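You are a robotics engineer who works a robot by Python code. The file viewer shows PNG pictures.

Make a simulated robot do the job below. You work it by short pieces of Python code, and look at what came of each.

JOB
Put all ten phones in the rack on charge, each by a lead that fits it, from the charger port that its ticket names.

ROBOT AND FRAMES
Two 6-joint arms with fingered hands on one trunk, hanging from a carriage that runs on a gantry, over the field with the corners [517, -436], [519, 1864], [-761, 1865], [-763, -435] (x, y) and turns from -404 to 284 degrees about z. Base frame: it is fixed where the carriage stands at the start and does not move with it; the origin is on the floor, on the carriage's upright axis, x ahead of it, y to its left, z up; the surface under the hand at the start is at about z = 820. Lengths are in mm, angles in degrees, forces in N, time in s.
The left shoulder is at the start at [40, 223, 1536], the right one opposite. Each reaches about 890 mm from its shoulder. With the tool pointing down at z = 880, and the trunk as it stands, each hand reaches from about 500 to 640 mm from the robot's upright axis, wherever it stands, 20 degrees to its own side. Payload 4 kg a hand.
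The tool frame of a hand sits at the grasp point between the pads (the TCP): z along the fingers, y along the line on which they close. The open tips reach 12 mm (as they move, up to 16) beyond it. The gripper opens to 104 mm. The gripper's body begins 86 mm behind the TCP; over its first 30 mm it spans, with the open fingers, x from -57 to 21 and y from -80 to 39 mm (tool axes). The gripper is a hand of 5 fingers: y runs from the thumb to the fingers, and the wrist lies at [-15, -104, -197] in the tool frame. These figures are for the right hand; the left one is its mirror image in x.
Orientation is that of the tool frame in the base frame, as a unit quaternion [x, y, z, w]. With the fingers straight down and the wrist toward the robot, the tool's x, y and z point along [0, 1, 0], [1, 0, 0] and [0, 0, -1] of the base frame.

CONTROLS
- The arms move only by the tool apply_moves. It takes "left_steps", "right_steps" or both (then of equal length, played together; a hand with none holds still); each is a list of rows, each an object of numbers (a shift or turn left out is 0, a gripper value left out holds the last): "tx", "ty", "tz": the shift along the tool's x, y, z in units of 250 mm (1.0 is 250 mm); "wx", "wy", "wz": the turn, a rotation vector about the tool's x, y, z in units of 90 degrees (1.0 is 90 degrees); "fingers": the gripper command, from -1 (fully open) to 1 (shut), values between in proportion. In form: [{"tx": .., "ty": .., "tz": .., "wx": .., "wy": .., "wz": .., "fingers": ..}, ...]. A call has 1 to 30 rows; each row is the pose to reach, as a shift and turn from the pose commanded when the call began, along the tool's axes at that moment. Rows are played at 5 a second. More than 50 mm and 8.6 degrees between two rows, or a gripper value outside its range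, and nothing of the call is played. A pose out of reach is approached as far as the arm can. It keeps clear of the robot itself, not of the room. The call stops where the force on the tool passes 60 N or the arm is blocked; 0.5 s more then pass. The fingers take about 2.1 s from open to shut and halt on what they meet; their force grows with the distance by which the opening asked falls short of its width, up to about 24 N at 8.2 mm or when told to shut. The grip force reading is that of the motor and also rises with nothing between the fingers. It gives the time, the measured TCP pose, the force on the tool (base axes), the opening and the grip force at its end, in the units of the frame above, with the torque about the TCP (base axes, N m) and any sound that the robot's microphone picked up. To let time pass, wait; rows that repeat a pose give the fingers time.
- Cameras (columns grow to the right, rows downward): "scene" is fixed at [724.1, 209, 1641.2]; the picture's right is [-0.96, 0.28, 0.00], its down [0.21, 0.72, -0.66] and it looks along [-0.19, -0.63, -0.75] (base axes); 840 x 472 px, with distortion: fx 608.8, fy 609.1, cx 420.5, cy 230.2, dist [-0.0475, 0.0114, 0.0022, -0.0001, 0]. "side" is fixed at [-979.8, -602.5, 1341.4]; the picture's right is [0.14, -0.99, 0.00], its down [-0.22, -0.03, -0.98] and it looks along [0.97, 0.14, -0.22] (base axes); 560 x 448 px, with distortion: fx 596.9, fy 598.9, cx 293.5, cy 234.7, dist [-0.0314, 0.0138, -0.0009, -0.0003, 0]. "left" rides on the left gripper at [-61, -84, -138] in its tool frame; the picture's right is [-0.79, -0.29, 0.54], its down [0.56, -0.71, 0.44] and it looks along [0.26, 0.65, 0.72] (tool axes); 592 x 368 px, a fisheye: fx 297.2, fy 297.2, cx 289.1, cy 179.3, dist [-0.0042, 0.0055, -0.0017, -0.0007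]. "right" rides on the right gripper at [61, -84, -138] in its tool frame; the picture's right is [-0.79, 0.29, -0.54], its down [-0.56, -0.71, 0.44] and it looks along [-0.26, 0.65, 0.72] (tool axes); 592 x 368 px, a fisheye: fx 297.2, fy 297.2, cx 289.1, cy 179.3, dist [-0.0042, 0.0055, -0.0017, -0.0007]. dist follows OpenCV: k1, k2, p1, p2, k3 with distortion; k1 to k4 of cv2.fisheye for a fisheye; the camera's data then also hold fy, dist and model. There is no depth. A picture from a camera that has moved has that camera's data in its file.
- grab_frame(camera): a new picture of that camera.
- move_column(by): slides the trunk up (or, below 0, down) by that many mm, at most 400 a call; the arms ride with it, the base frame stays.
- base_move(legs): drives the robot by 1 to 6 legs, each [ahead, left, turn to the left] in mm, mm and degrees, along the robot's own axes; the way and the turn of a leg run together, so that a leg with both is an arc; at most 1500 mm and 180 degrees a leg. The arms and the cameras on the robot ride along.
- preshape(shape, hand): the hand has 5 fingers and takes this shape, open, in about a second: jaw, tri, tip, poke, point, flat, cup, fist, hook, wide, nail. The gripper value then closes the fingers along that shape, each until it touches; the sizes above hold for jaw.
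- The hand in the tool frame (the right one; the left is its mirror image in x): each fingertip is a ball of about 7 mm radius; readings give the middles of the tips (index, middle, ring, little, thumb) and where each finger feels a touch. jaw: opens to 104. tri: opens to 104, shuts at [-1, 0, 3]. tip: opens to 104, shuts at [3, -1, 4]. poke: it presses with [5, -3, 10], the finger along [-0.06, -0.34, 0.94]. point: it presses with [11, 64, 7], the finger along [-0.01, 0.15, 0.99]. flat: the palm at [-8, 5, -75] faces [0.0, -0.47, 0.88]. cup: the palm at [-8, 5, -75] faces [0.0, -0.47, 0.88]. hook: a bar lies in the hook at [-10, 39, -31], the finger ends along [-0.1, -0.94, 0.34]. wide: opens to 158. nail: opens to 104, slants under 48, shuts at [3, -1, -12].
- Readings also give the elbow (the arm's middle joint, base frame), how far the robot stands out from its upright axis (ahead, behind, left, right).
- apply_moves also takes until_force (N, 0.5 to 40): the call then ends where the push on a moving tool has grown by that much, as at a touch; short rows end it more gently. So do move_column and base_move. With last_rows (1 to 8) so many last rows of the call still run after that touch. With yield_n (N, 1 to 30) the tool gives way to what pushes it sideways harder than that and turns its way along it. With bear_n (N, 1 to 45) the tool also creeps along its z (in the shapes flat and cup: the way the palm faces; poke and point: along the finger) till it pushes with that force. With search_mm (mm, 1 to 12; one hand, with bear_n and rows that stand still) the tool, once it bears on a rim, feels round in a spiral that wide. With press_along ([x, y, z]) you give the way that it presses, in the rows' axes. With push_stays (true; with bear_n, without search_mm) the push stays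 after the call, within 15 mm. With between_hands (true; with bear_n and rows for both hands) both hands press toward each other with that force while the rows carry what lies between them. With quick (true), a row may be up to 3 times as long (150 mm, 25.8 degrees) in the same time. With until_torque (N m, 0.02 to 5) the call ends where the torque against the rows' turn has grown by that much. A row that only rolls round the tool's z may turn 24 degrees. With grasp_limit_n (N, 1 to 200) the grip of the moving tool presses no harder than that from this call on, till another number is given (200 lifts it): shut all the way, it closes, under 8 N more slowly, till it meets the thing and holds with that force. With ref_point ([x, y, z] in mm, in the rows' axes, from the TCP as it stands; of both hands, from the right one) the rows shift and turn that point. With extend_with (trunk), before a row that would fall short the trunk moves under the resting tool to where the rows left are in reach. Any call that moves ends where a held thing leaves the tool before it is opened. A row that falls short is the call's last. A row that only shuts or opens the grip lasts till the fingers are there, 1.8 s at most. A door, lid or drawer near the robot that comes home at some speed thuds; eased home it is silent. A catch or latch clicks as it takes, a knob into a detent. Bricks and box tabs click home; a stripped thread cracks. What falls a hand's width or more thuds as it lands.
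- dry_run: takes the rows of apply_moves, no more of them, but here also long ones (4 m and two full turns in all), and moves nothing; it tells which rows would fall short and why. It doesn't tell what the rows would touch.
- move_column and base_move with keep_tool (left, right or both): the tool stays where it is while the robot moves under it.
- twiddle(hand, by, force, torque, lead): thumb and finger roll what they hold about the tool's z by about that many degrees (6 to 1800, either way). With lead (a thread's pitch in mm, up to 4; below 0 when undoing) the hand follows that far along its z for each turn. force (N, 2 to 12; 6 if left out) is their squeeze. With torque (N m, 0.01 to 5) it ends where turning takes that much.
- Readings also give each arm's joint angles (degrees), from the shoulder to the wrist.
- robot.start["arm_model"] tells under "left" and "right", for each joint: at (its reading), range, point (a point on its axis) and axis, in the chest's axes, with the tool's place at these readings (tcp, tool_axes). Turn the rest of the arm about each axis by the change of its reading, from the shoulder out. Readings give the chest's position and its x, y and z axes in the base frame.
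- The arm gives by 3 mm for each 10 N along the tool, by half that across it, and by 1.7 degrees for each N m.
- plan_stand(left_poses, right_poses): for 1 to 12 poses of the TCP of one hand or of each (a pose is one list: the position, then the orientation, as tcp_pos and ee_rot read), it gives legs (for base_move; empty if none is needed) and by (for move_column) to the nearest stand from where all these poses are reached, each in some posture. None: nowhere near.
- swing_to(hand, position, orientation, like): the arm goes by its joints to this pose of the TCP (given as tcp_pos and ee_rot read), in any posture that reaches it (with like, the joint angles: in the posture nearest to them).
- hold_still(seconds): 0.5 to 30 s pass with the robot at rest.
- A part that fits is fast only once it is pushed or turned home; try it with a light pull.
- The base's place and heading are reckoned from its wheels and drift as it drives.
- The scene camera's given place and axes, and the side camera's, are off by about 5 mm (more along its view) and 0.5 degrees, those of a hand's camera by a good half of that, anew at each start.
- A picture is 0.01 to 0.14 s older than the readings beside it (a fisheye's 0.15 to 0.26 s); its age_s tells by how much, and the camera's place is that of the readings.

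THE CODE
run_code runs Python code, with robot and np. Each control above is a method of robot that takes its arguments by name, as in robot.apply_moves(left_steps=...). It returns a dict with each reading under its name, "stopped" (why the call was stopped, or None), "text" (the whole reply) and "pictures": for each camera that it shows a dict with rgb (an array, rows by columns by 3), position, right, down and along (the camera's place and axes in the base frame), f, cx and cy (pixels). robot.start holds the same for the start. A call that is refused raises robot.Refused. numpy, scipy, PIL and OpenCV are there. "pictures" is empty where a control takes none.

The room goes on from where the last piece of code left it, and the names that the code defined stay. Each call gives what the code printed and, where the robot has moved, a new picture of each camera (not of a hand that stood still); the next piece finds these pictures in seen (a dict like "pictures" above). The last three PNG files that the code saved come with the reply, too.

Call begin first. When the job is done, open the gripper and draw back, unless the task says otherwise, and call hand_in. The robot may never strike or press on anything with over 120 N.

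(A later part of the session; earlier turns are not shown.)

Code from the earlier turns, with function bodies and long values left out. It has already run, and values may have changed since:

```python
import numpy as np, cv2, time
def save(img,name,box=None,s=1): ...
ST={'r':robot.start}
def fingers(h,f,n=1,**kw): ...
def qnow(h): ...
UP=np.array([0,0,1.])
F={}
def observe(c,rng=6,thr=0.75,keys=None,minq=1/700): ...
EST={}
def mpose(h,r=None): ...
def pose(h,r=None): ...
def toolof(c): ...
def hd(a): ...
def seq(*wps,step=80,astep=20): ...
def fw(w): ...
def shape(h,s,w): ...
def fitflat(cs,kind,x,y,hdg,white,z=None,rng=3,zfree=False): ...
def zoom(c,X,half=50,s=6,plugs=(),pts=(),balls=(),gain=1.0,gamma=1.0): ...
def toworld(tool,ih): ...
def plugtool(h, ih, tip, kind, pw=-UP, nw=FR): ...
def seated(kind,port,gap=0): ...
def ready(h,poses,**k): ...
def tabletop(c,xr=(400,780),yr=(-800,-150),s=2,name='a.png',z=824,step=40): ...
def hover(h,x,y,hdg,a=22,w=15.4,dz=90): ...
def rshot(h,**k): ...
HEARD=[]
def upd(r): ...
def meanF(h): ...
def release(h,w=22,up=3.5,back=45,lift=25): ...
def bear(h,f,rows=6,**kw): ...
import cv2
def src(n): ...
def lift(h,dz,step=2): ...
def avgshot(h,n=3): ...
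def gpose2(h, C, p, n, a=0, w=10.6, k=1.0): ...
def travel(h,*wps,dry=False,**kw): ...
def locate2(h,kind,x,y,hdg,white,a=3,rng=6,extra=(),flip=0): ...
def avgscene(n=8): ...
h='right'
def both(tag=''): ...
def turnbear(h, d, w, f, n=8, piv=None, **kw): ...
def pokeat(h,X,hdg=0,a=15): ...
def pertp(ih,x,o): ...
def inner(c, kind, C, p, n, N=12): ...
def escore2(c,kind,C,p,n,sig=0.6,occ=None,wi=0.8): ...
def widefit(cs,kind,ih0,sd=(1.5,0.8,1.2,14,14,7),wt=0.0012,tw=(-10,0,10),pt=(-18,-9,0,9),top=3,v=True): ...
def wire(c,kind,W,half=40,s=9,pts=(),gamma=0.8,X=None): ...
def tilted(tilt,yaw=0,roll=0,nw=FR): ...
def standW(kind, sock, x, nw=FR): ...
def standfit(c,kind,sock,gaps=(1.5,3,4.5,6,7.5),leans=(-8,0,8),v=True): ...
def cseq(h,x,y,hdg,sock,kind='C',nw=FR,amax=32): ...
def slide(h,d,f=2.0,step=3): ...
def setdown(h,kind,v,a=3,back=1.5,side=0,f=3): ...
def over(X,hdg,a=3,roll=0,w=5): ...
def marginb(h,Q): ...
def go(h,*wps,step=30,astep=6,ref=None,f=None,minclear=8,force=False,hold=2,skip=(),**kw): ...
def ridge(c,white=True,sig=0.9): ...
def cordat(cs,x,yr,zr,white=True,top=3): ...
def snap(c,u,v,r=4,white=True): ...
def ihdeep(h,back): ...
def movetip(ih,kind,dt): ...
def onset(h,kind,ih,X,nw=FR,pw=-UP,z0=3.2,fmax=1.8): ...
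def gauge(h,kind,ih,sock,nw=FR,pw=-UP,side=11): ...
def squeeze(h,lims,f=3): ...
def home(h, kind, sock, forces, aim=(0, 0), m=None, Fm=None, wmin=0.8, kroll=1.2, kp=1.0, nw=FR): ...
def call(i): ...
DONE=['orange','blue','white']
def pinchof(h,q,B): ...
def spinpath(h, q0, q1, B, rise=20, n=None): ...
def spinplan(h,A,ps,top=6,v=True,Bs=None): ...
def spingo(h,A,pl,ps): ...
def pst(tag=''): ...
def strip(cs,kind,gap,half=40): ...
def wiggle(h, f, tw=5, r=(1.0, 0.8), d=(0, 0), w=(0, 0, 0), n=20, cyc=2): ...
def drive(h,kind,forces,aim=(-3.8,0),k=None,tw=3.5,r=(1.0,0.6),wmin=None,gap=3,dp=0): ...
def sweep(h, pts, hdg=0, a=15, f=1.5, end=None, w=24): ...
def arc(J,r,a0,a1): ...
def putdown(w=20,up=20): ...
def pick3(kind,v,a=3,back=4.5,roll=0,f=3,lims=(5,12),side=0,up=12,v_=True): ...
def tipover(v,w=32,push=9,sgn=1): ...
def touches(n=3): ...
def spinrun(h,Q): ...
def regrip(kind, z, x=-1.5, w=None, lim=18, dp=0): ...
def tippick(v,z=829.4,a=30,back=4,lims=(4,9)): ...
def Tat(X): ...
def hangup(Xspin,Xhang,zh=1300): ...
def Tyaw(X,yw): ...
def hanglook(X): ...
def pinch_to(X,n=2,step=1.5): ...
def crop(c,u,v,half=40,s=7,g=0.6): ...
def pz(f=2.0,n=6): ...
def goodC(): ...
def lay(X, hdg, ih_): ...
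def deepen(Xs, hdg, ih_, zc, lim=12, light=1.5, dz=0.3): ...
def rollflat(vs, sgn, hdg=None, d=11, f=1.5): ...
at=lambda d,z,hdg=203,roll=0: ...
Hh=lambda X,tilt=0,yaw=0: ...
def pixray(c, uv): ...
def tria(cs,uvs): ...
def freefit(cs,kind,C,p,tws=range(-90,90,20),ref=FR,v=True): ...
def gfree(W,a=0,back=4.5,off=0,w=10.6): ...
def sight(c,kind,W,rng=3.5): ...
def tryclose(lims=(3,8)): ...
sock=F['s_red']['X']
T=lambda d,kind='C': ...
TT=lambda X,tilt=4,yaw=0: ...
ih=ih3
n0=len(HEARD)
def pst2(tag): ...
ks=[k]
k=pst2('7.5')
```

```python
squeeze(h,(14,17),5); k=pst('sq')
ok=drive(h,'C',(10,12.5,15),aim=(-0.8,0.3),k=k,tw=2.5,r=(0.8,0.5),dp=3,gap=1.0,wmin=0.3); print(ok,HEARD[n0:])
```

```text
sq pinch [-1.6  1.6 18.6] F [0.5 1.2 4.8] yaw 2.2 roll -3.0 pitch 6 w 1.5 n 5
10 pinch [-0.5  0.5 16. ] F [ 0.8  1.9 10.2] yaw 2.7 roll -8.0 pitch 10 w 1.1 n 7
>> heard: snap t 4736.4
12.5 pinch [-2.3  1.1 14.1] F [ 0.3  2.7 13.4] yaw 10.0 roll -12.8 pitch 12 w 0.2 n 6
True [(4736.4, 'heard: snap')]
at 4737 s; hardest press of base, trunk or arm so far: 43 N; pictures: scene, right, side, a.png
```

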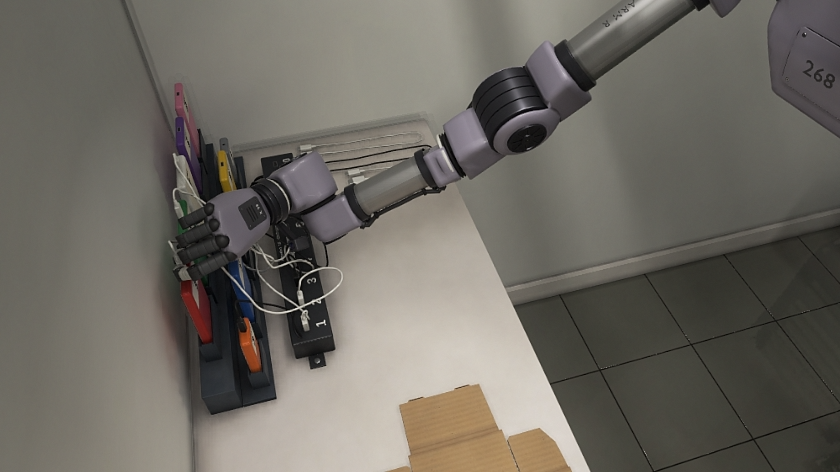

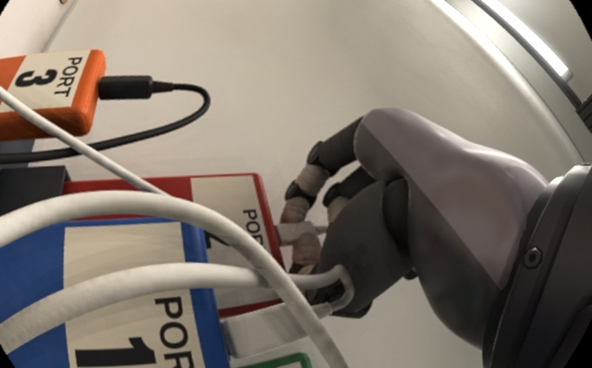

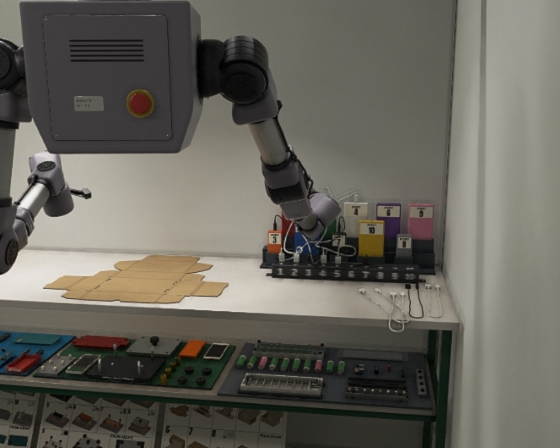

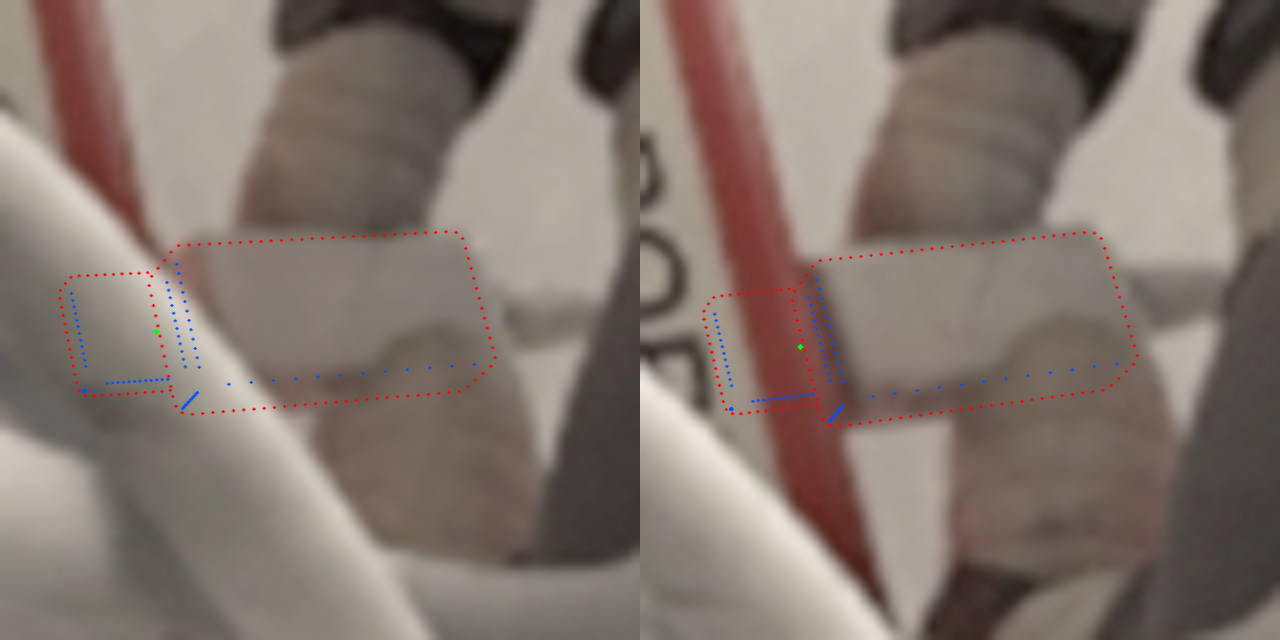

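```python
turnbear(h,(1.5,0.3),(-3,3,0),2); release(h,w=16,up=1.0,back=45,lift=25); c2=avgshot(h,3); DONE.append('red')
p_,R_=pose(h); go(h,(p_+[-110,0,50],R_),minclear=0,step=12); s1=avgscene()
save(np.hstack([wire(c2,'C',seated('C',sock,1.0)[1:],40,10,[sock],0.8),cv2.resize(s1['rgb'][130:380,150:500],(1120,800),interpolation=cv2.INTER_CUBIC)]),'a.png'); print(HEARD[-2:])
```

```text
r w 17.8 g 0.1 F [-0.02, 1.28, 4.71] I [7.4, 14.4, -11.9] T [0.5, -15.8, -14.0] touch [None, None, None, None, [3.1, -40.9, -17.2]] [] 
[(4035.1, 'heard: snap'), (4736.4, 'heard: snap')]
at 4748 s; hardest press of base, trunk or arm so far: 43 N; pictures: scene, right, side, a.png
```

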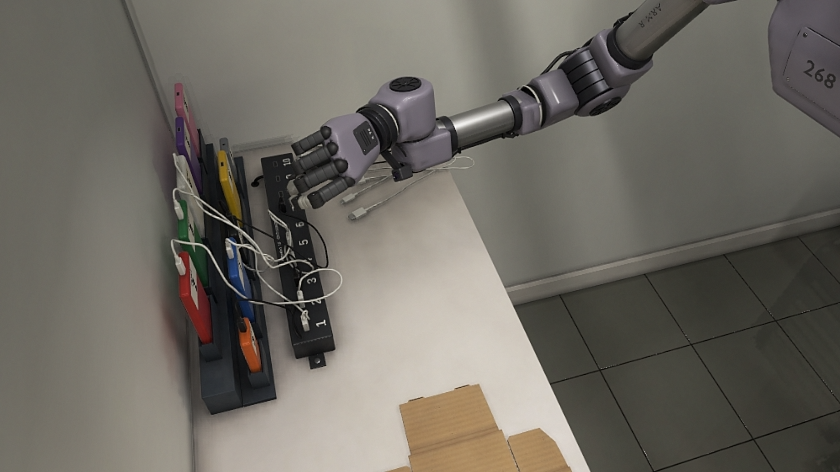

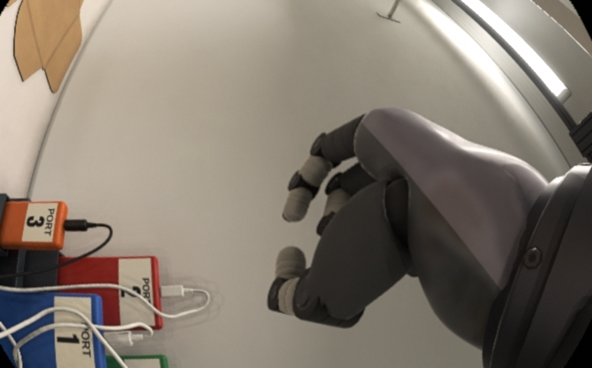

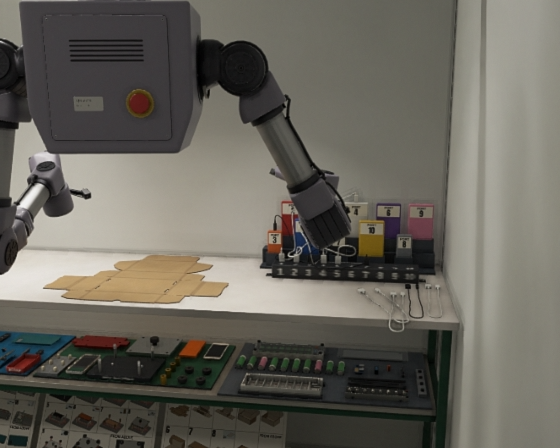

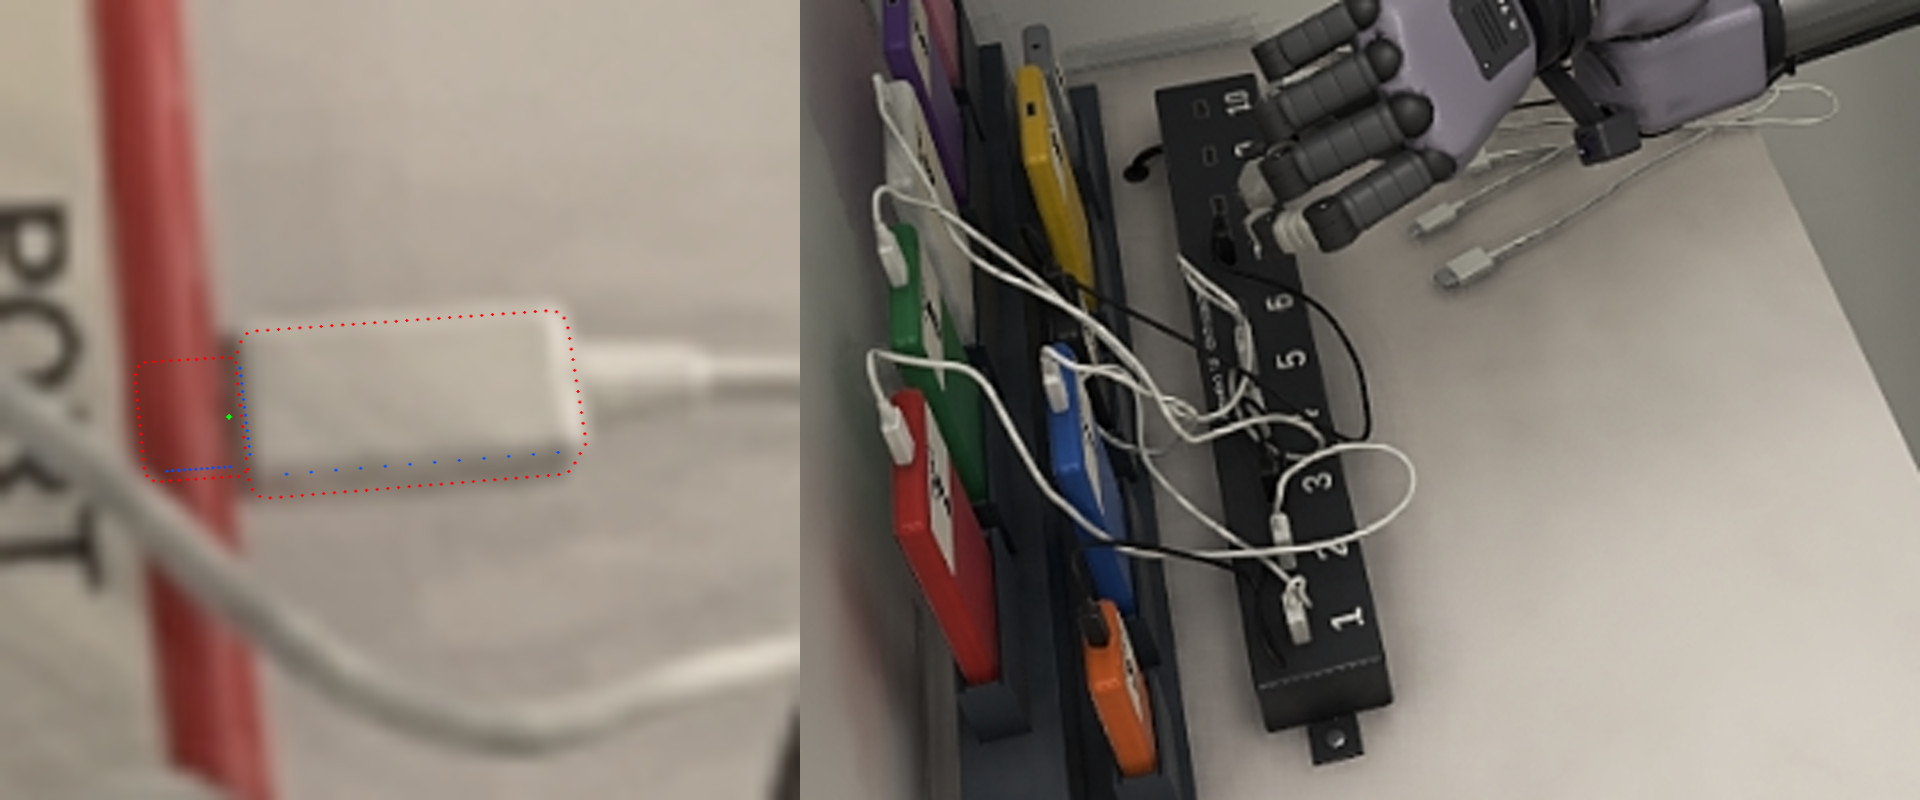

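```python
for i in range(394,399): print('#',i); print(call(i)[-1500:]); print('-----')
print(src('spinplan')); print(src('spingo')); print(src('spinrun')); print(src('spinpath'))
```

```text
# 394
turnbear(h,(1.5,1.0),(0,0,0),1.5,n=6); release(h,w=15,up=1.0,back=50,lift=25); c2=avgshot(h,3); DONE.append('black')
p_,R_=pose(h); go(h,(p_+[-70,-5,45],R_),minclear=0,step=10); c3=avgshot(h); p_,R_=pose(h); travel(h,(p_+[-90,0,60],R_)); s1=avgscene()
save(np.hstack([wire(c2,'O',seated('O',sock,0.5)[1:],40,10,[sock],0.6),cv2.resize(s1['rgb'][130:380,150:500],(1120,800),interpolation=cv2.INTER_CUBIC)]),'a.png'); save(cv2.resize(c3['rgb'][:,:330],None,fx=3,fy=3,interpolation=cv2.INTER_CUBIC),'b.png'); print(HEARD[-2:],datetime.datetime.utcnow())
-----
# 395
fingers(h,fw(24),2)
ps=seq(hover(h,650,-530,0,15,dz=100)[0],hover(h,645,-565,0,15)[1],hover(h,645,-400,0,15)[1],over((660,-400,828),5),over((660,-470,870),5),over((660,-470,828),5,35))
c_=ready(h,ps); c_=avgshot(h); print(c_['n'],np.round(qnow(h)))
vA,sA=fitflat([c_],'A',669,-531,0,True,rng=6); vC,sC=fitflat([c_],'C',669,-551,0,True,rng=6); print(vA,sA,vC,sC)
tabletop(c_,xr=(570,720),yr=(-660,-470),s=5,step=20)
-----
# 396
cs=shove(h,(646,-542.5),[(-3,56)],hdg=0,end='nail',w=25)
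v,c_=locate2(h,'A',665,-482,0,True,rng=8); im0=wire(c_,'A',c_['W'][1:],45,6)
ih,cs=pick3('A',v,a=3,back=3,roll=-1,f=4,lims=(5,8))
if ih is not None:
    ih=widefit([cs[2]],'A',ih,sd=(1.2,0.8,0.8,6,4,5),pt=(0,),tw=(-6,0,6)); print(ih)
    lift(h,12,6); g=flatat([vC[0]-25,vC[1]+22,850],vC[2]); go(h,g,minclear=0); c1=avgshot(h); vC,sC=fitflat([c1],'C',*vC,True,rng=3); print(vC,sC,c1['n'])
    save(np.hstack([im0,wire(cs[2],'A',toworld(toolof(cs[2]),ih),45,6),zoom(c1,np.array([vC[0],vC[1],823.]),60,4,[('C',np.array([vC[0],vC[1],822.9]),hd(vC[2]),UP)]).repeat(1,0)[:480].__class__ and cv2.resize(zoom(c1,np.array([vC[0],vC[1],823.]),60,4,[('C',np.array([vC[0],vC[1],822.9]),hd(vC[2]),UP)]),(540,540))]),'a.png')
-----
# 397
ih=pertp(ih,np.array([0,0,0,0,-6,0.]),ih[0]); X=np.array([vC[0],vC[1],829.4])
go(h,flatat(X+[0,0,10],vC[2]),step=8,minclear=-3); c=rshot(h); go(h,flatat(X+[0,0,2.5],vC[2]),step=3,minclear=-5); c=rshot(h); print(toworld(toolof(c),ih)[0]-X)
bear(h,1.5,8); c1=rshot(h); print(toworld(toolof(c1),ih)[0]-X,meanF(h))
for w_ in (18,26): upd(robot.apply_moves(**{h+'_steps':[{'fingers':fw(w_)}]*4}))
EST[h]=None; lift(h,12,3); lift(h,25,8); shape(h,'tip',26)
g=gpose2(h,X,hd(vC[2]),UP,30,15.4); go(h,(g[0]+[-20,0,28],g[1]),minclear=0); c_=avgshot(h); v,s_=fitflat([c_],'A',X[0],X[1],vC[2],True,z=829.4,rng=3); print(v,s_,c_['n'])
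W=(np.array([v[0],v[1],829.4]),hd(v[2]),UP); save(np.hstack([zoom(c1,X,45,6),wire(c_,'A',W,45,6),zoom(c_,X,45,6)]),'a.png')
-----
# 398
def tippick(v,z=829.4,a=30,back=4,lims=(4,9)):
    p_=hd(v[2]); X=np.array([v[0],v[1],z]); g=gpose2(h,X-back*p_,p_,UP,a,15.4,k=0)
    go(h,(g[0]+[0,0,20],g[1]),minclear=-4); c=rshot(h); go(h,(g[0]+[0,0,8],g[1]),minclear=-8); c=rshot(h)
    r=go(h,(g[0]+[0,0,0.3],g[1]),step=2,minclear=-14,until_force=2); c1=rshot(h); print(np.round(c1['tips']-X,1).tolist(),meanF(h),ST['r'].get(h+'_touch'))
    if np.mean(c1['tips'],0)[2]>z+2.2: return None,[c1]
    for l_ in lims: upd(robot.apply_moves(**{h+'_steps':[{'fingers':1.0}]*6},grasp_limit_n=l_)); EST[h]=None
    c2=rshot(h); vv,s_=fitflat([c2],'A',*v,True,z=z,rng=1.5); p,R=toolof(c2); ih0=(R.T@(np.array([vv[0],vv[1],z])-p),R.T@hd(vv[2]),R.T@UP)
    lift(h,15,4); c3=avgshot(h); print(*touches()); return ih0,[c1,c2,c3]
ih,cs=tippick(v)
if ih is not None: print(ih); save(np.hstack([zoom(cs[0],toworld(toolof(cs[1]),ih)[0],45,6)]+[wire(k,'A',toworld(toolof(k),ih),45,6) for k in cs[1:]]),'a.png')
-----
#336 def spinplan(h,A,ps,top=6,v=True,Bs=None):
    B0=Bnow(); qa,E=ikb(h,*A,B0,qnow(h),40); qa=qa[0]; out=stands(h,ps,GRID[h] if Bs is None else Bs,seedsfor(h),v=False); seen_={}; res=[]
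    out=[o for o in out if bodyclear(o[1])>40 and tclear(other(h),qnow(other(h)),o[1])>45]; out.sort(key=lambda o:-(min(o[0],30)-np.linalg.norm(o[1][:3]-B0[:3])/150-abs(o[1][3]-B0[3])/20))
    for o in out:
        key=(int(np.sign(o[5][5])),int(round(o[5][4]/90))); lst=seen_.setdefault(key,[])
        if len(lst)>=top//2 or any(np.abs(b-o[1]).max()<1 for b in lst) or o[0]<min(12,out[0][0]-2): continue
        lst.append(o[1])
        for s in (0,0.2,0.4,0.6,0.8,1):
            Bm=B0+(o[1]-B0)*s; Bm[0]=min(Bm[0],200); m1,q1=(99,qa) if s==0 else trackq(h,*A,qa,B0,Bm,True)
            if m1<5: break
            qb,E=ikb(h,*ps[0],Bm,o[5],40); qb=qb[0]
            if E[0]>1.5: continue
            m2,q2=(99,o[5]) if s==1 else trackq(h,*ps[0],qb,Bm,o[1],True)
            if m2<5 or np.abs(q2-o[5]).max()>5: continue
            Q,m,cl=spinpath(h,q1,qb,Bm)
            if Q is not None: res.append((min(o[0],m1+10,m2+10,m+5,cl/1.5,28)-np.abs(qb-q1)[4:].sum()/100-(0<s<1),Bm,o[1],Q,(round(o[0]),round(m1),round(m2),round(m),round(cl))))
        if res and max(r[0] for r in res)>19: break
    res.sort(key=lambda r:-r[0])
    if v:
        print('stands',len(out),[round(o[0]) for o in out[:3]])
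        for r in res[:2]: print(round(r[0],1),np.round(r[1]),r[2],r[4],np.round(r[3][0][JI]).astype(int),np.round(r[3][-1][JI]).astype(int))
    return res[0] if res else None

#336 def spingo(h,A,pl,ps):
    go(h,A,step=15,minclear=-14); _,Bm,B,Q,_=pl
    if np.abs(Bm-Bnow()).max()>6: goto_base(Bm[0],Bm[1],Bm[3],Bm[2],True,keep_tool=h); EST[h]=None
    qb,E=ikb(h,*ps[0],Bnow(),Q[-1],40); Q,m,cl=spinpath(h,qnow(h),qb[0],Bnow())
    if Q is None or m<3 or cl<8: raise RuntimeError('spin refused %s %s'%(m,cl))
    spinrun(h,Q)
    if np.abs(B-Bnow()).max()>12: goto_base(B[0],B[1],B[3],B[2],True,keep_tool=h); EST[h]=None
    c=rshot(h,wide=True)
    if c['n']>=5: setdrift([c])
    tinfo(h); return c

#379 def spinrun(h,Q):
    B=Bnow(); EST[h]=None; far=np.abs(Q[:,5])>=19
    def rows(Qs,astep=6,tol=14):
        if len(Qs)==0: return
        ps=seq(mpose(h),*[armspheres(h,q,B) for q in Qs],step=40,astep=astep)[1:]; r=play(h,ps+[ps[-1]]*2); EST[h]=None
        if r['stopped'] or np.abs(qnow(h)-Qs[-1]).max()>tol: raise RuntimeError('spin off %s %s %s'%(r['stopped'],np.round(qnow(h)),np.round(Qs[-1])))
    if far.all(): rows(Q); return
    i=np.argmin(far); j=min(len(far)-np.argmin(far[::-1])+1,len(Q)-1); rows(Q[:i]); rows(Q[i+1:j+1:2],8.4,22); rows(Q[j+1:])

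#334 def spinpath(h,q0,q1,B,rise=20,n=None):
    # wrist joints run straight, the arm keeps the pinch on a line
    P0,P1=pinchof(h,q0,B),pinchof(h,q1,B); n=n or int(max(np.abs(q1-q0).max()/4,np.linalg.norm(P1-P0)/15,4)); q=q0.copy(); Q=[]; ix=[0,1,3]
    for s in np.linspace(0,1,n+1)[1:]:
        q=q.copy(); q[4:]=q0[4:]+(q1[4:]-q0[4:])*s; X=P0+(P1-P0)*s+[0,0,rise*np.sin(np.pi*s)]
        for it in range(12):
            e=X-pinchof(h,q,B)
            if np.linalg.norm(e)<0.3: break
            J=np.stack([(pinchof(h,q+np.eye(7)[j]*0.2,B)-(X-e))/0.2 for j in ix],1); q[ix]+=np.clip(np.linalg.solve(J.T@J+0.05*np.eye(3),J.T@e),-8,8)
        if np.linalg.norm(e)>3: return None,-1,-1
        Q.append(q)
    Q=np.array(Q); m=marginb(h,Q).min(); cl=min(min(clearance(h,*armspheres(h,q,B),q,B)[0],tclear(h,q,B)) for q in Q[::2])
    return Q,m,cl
at 4748 s; hardest press of base, trunk or arm so far: 43 N; pictures: none, as the robot has not moved
```

```python
print(src('flatat') or ''); 
def flatat(X,hdg): return lay(X,hdg,ih)
p_,R_=pose(h); travel(h,(p_+[-90,0,0],R_),minclear=5); fingers(h,fw(23),2)
ps=seq(hover(h,600,-570,20,15,dz=100)[0],over((604,-566,828),22),over((590,-580,866),20),over((613,-598,828),16),over((613,-598,828),16,30),over((590,-598,866),16,30))
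c_=ready(h,ps); c_=avgshot(h); print(c_['n'],np.round(qnow(h)))
vA,sA=fitflat([c_],'A',606,-566,22,True,rng=7); vC,sC=fitflat([c_],'C',616,-599,16,True,rng=6); print(vA,sA,vC,sC)
tabletop(c_,xr=(540,720),yr=(-720,-500),s=4,step=20)
```

```text
#492 def flatat(X,hdg): return lay(X,hdg,ih)

  stand None poses 2 score 26 [-20  33 110 -33  17   9]
stand 30 [ 101.1  -117.69 1393.5     9.94] margin 30 clear 132 q5 54 [-11  31 102  -7 -82 107] [-12  30  88  -8 -61 125]
transit via 0 clear [108.  68.] cap [80. 60.]
4 [-11.  31.   0. 101.  -7. -82. 107.]
[ 606.79 -564.15   22.28] 0.4143844537395371 [ 617.76 -608.38   23.34] 0.352829775131164
at 4758 s; hardest press of base, trunk or arm so far: 43 N; pictures: scene, right, side, a.png
```

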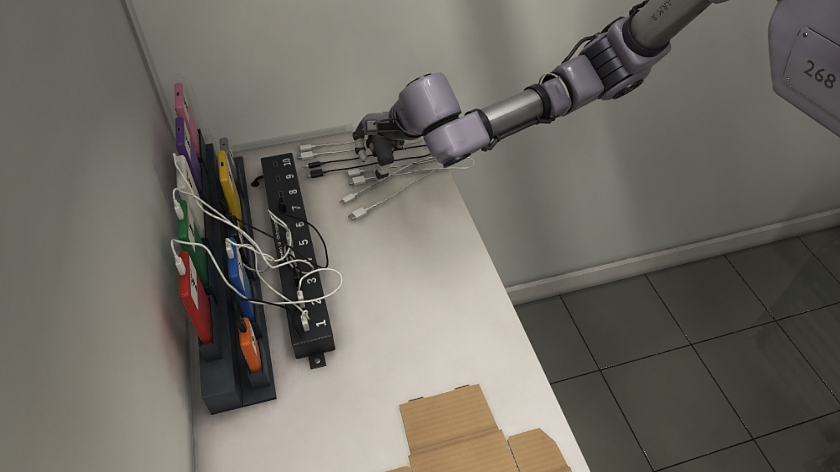

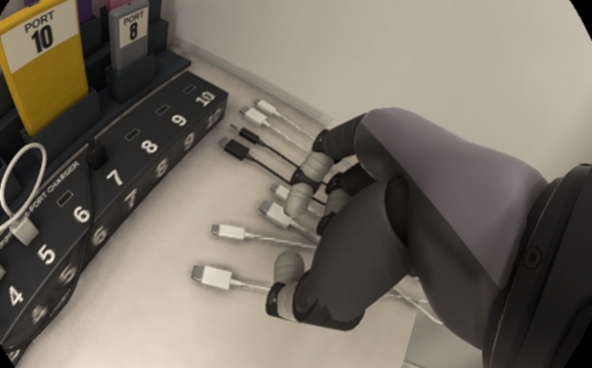

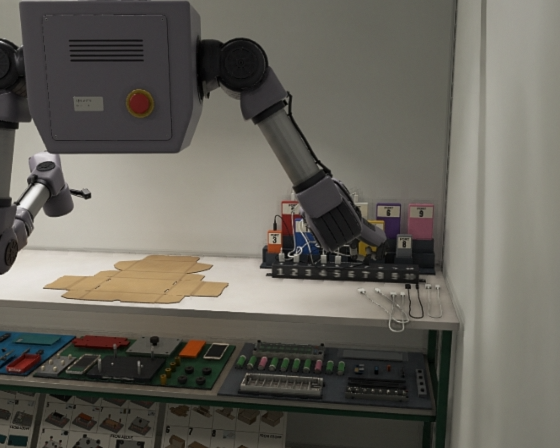

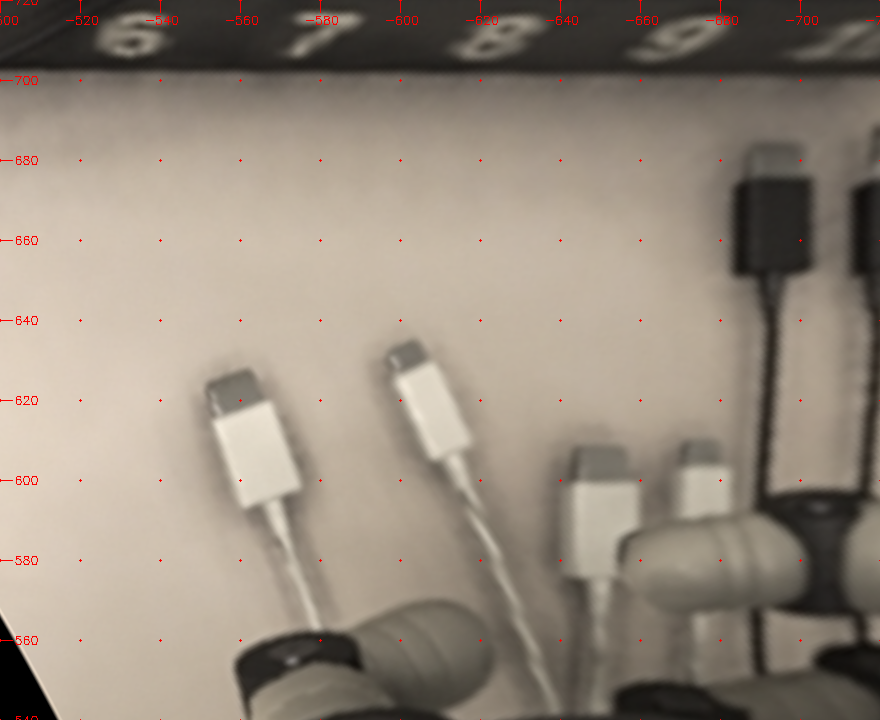

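```python
v,c_=locate2(h,'A',*vA,True,rng=3); im0=wire(c_,'A',c_['W'][1:],45,6); vC,sC=fitflat([c_],'C',*vC,True,rng=3); print(vC,sC)
ih,cs=pick3('A',v,a=3,back=3,roll=-1,f=4,lims=(5,8))
if ih is not None:
    ih=widefit([cs[2]],'A',ih,sd=(1.2,0.8,0.8,6,4,5),pt=(0,),tw=(-6,0,6)); print(ih)
    lift(h,12,6); g=flatat(np.array([vC[0],vC[1],850])-25*hd(vC[2])+22*np.cross(UP,hd(vC[2])),vC[2]); go(h,g,minclear=0); c1=avgshot(h); vC,sC=fitflat([c1],'C',*vC,True,rng=3); print(vC,sC,c1['n'])
    save(np.hstack([im0,wire(cs[2],'A',toworld(toolof(cs[2]),ih),45,6),cv2.resize(zoom(c1,np.array([vC[0],vC[1],823.]),60,4,[('C',np.array([vC[0],vC[1],822.9]),hd(vC[2]),UP)]),(540,540))]),'a.png')
```

```text
flat [ 608.74 -566.53   18.55] 0.313 n 11
[ 619.9  -611.44   26.02] 0.3118604362973059
roll -1 f 4 down True True | [ 4.1  6.3 -9.7] [  2.2 -10.3 -12.2] 11.2 [[6.5, 11.4, -12.2], [-0.7, -14.9, -13.9]]
 wide [(0.216, [1.4, 0.2, 0.3, -4.6, 2.0, 2.0])]
(array([ 4.97, -3.45, -8.77]), array([ 0.96, -0.25,  0.09]), array([ 0.07, -0.08, -0.99]))
[ 618.84 -612.86   22.71] 0.3233837025467139 10
at 4777 s; hardest press of base, trunk or arm so far: 43 N; pictures: scene, right, side, a.png
```

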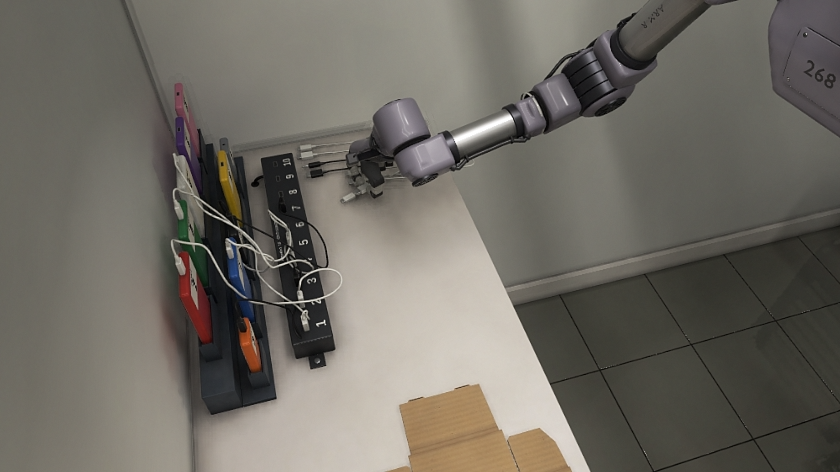

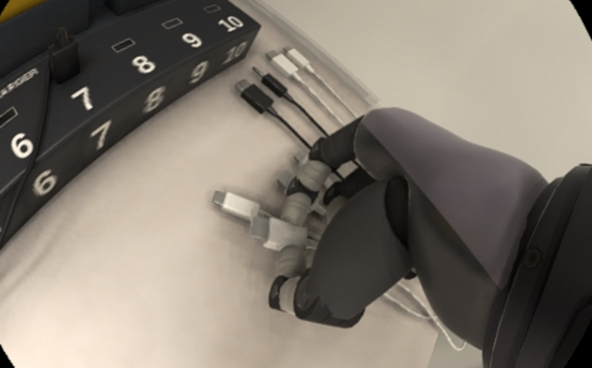

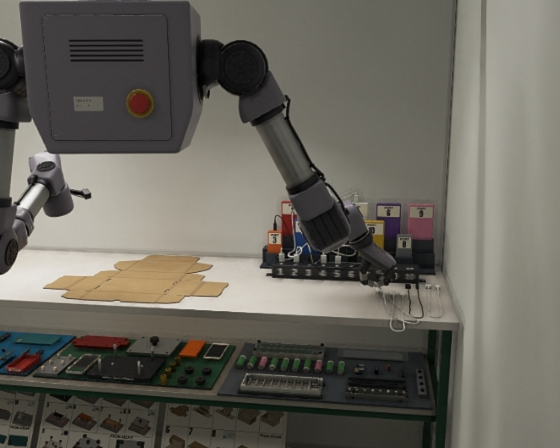

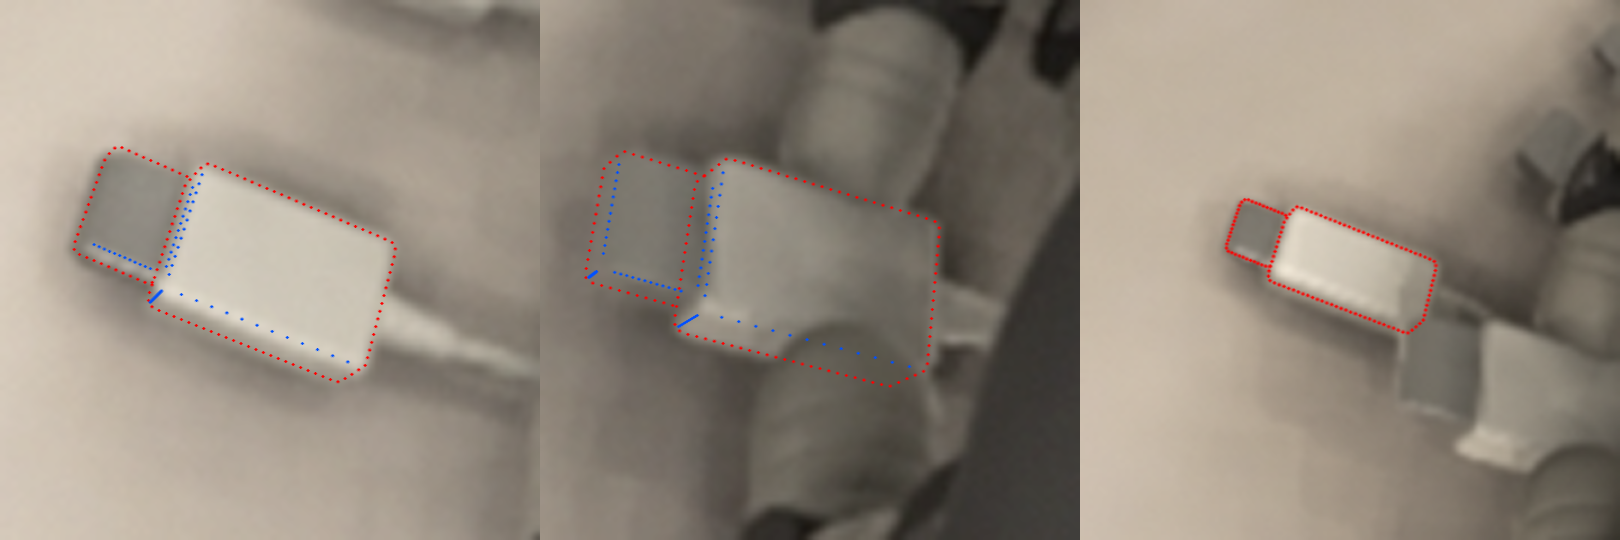

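```python
def stackA(vC,white=True):
    X=np.array([vC[0],vC[1],829.4])
    go(h,flatat(X+[0,0,10],vC[2]),step=8,minclear=-3); c=rshot(h); go(h,flatat(X+[0,0,2.5],vC[2]),step=3,minclear=-5); c=rshot(h); print(toworld(toolof(c),ih)[0]-X)
    bear(h,1.5,8); c1=rshot(h); print(toworld(toolof(c1),ih)[0]-X,meanF(h))
    for w_ in (18,26): upd(robot.apply_moves(**{h+'_steps':[{'fingers':fw(w_)}]*4}))
    EST[h]=None; lift(h,12,3); lift(h,25,8); shape(h,'tip',26)
    g=gpose2(h,X,hd(vC[2]),UP,30,15.4); go(h,(g[0]-20*hd(vC[2])+[0,0,28],g[1]),minclear=0); c_=avgshot(h); v,s_=fitflat([c_],'A',X[0],X[1],vC[2],white,z=829.4,rng=3); print(v,s_,c_['n'])
    W=(np.array([v[0],v[1],829.4]),hd(v[2]),UP); save(np.hstack([zoom(c1,X,45,6),wire(c_,'A',W,45,6),zoom(c_,X,45,6)]),'a.png'); return v
v=stackA(vC)
```

```text
[-0.02 -0.61  3.07]
[ 0.44 -1.27  1.68] [ 0.24 -0.03  2.11]
[ 621.74 -614.19   17.17] 0.344135855810832 5
at 4796 s; hardest press of base, trunk or arm so far: 43 N; pictures: scene, right, side, a.png
```

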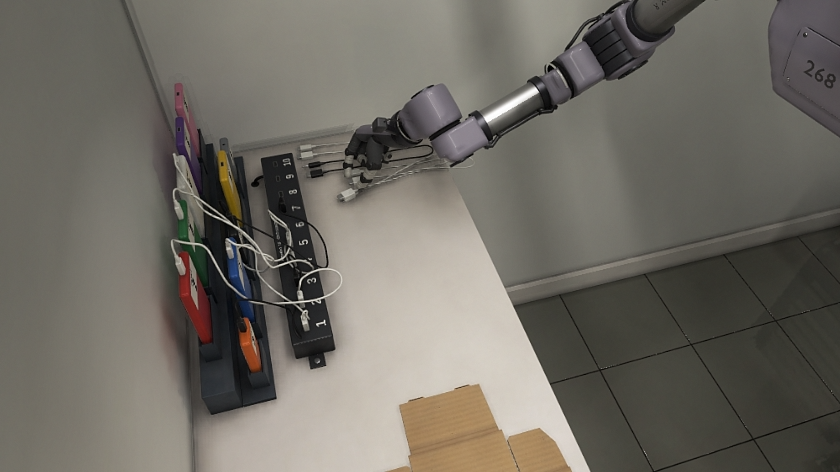

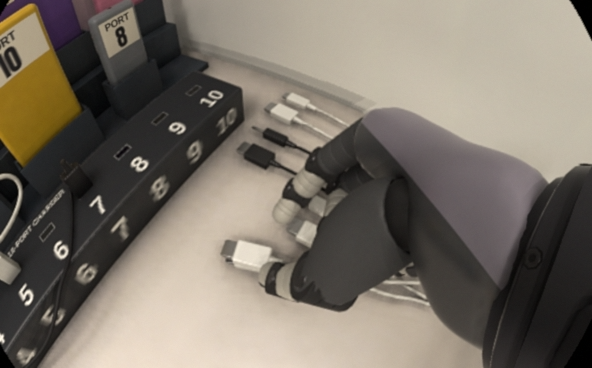

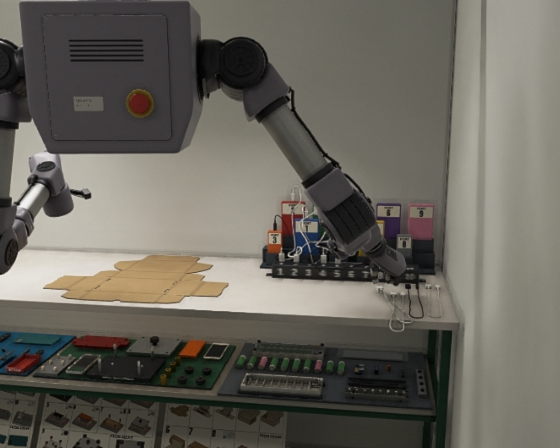

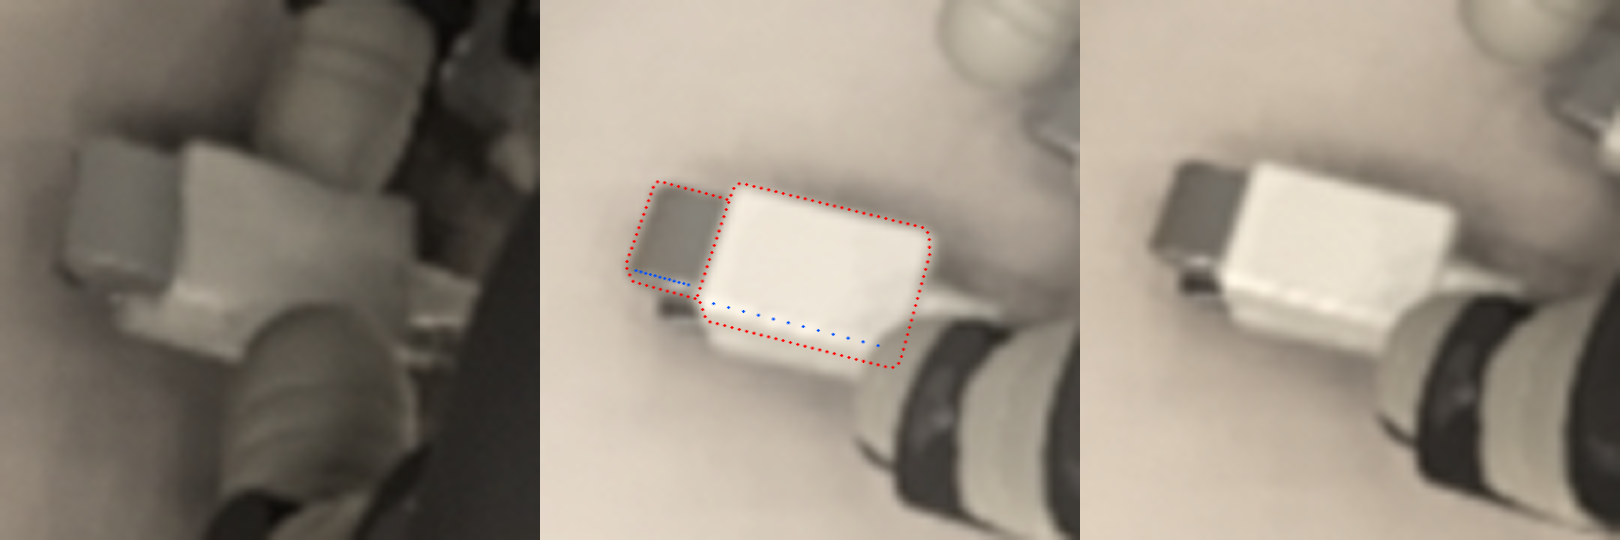

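```python
ih,cs=tippick(v)
if ih is not None: print(ih); save(np.hstack([zoom(cs[0],toworld(toolof(cs[1]),ih)[0],45,6)]+[wire(k,'A',toworld(toolof(k),ih),45,6) for k in cs[1:]]),'a.png')
```

```text
STOPPED stopped in row 7 (right hand): the force on the tool changed by as much as was asked; the commanded pose now lies on the row's line, as far along as the tool got
[[1.9, -20.1, 1.8], [-9.4, 19.1, 1.3]] [-0.17 -0.12  0.64] [None, None, None, None, [-6.5, -23.4, 12.4]]
[4.5 6.1 4. ] [ 1.2 -9.9  3.5] 12.6 [[5.5, 10.7, 3.8], [0.6, -15.1, 2.8]]
(array([ 4.2 , -1.86,  5.59]), array([ 0.84, -0.19,  0.5 ]), array([ 0.5 , -0.07, -0.86]))
at 4809 s; hardest press of base, trunk or arm so far: 43 N; pictures: scene, right, side, a.png
```

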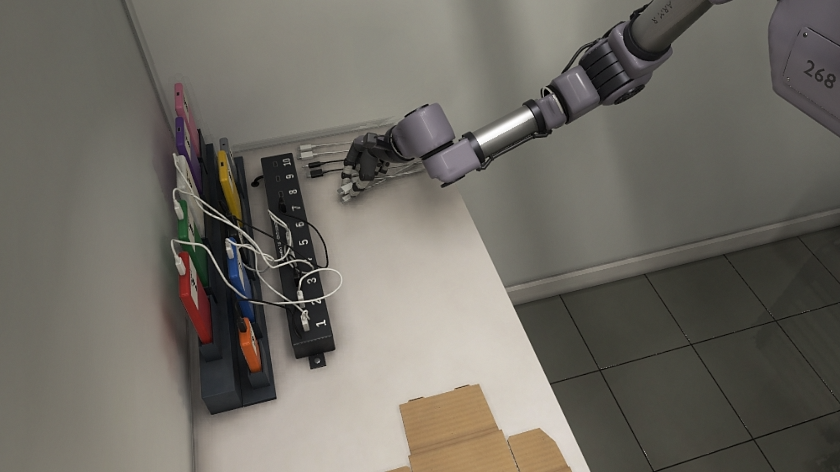

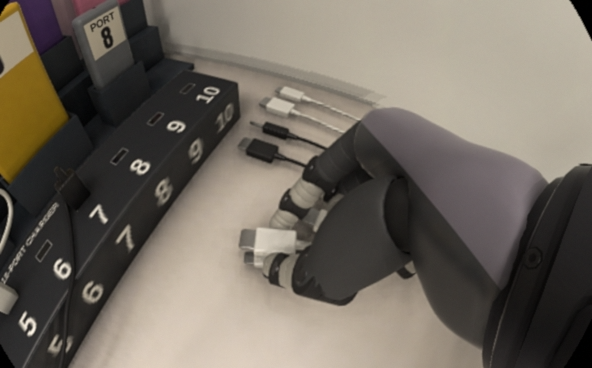

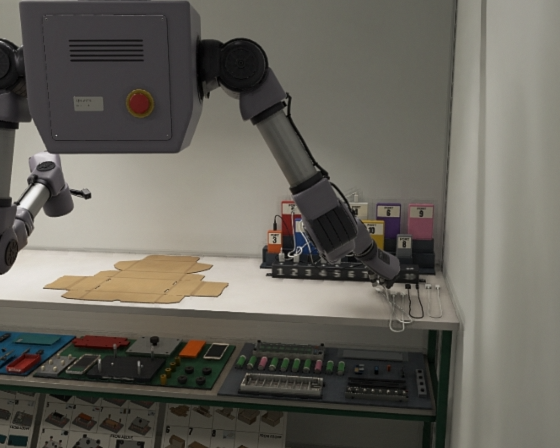

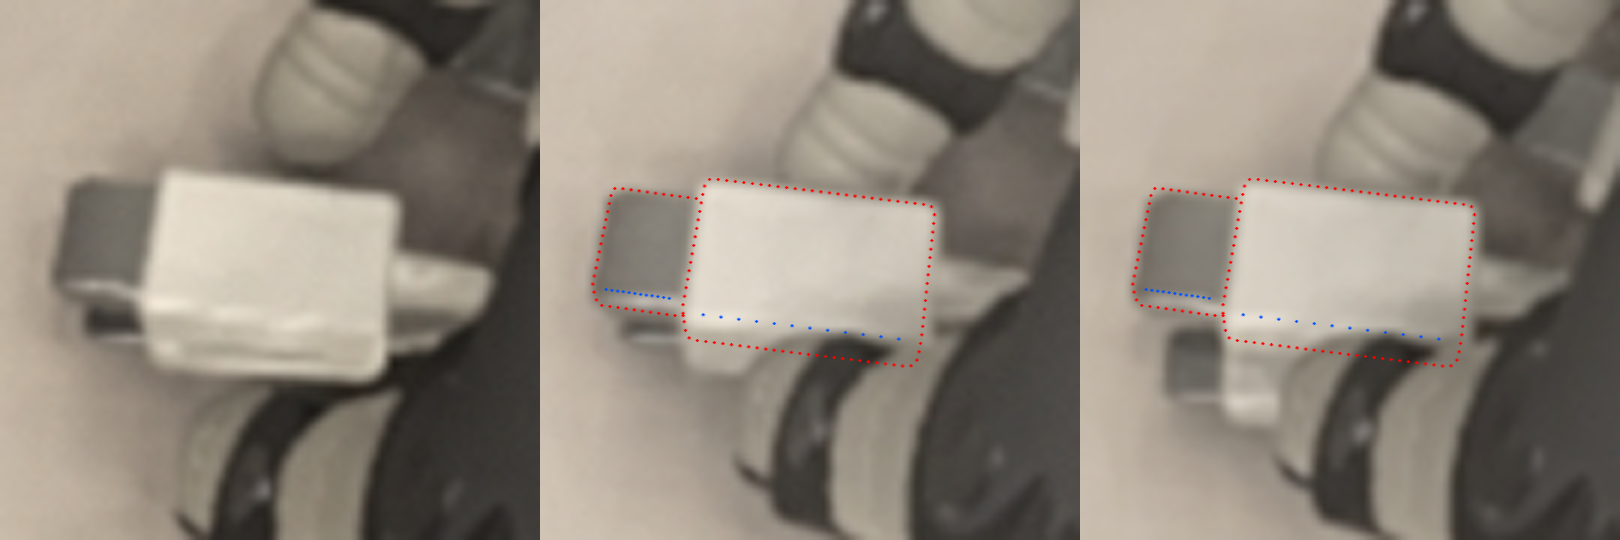

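```python
port=sock=F['p6']['X']; pw,nw=tilted(0); T=lambda d:plugtool(h,ih,port+np.array(d,float),'A',pw,nw)
fingers(h,1.0,4,grasp_limit_n=12); hangup((570,-500,1000),(495,-480))
```

```text
stand None poses 4 score 22 [-15  24 122 -16 -88 114]
stands 5178 [37, 37, 37]
16.2 [  70.  -89. 1361.   -2.] [  50.  -70. 1340.  -10.] (39, 9, 38, 19, 68) [  5   9 112 -22 -82  88] [-21  70 101 -27  29  23]
16.1 [  70.  -89. 1391.   -2.] [  50.  -70. 1390.  -10.] (37, 9, 48, 18, 97) [  3   8 108 -23 -77  90] [-16  61  96 -40  35  29]
drift yaw -0.02 at work [-1.04  1.29  0.  ]
r w 11.8 g 5.2 F [0.05, 0.11, 0.05] I [5.9, 10.3, 3.8] T [-0.3, -14.7, 3.2] touch [[5.3, 6.0, 3.9], None, None, None, [2.0, -10.7, 2.3]] [] 
r w 11.4 g 4.8 F [-0.05, -0.09, -0.21] I [5.9, 10.3, 3.8] T [-1.2, -15.1, 3.2] touch [[5.0, 4.9, 4.0], None, None, None, [-0.5, -10.5, 2.7]] []
at 4844 s; hardest press of base, trunk or arm so far: 43 N; pictures: scene, right, left, side, b.png
```

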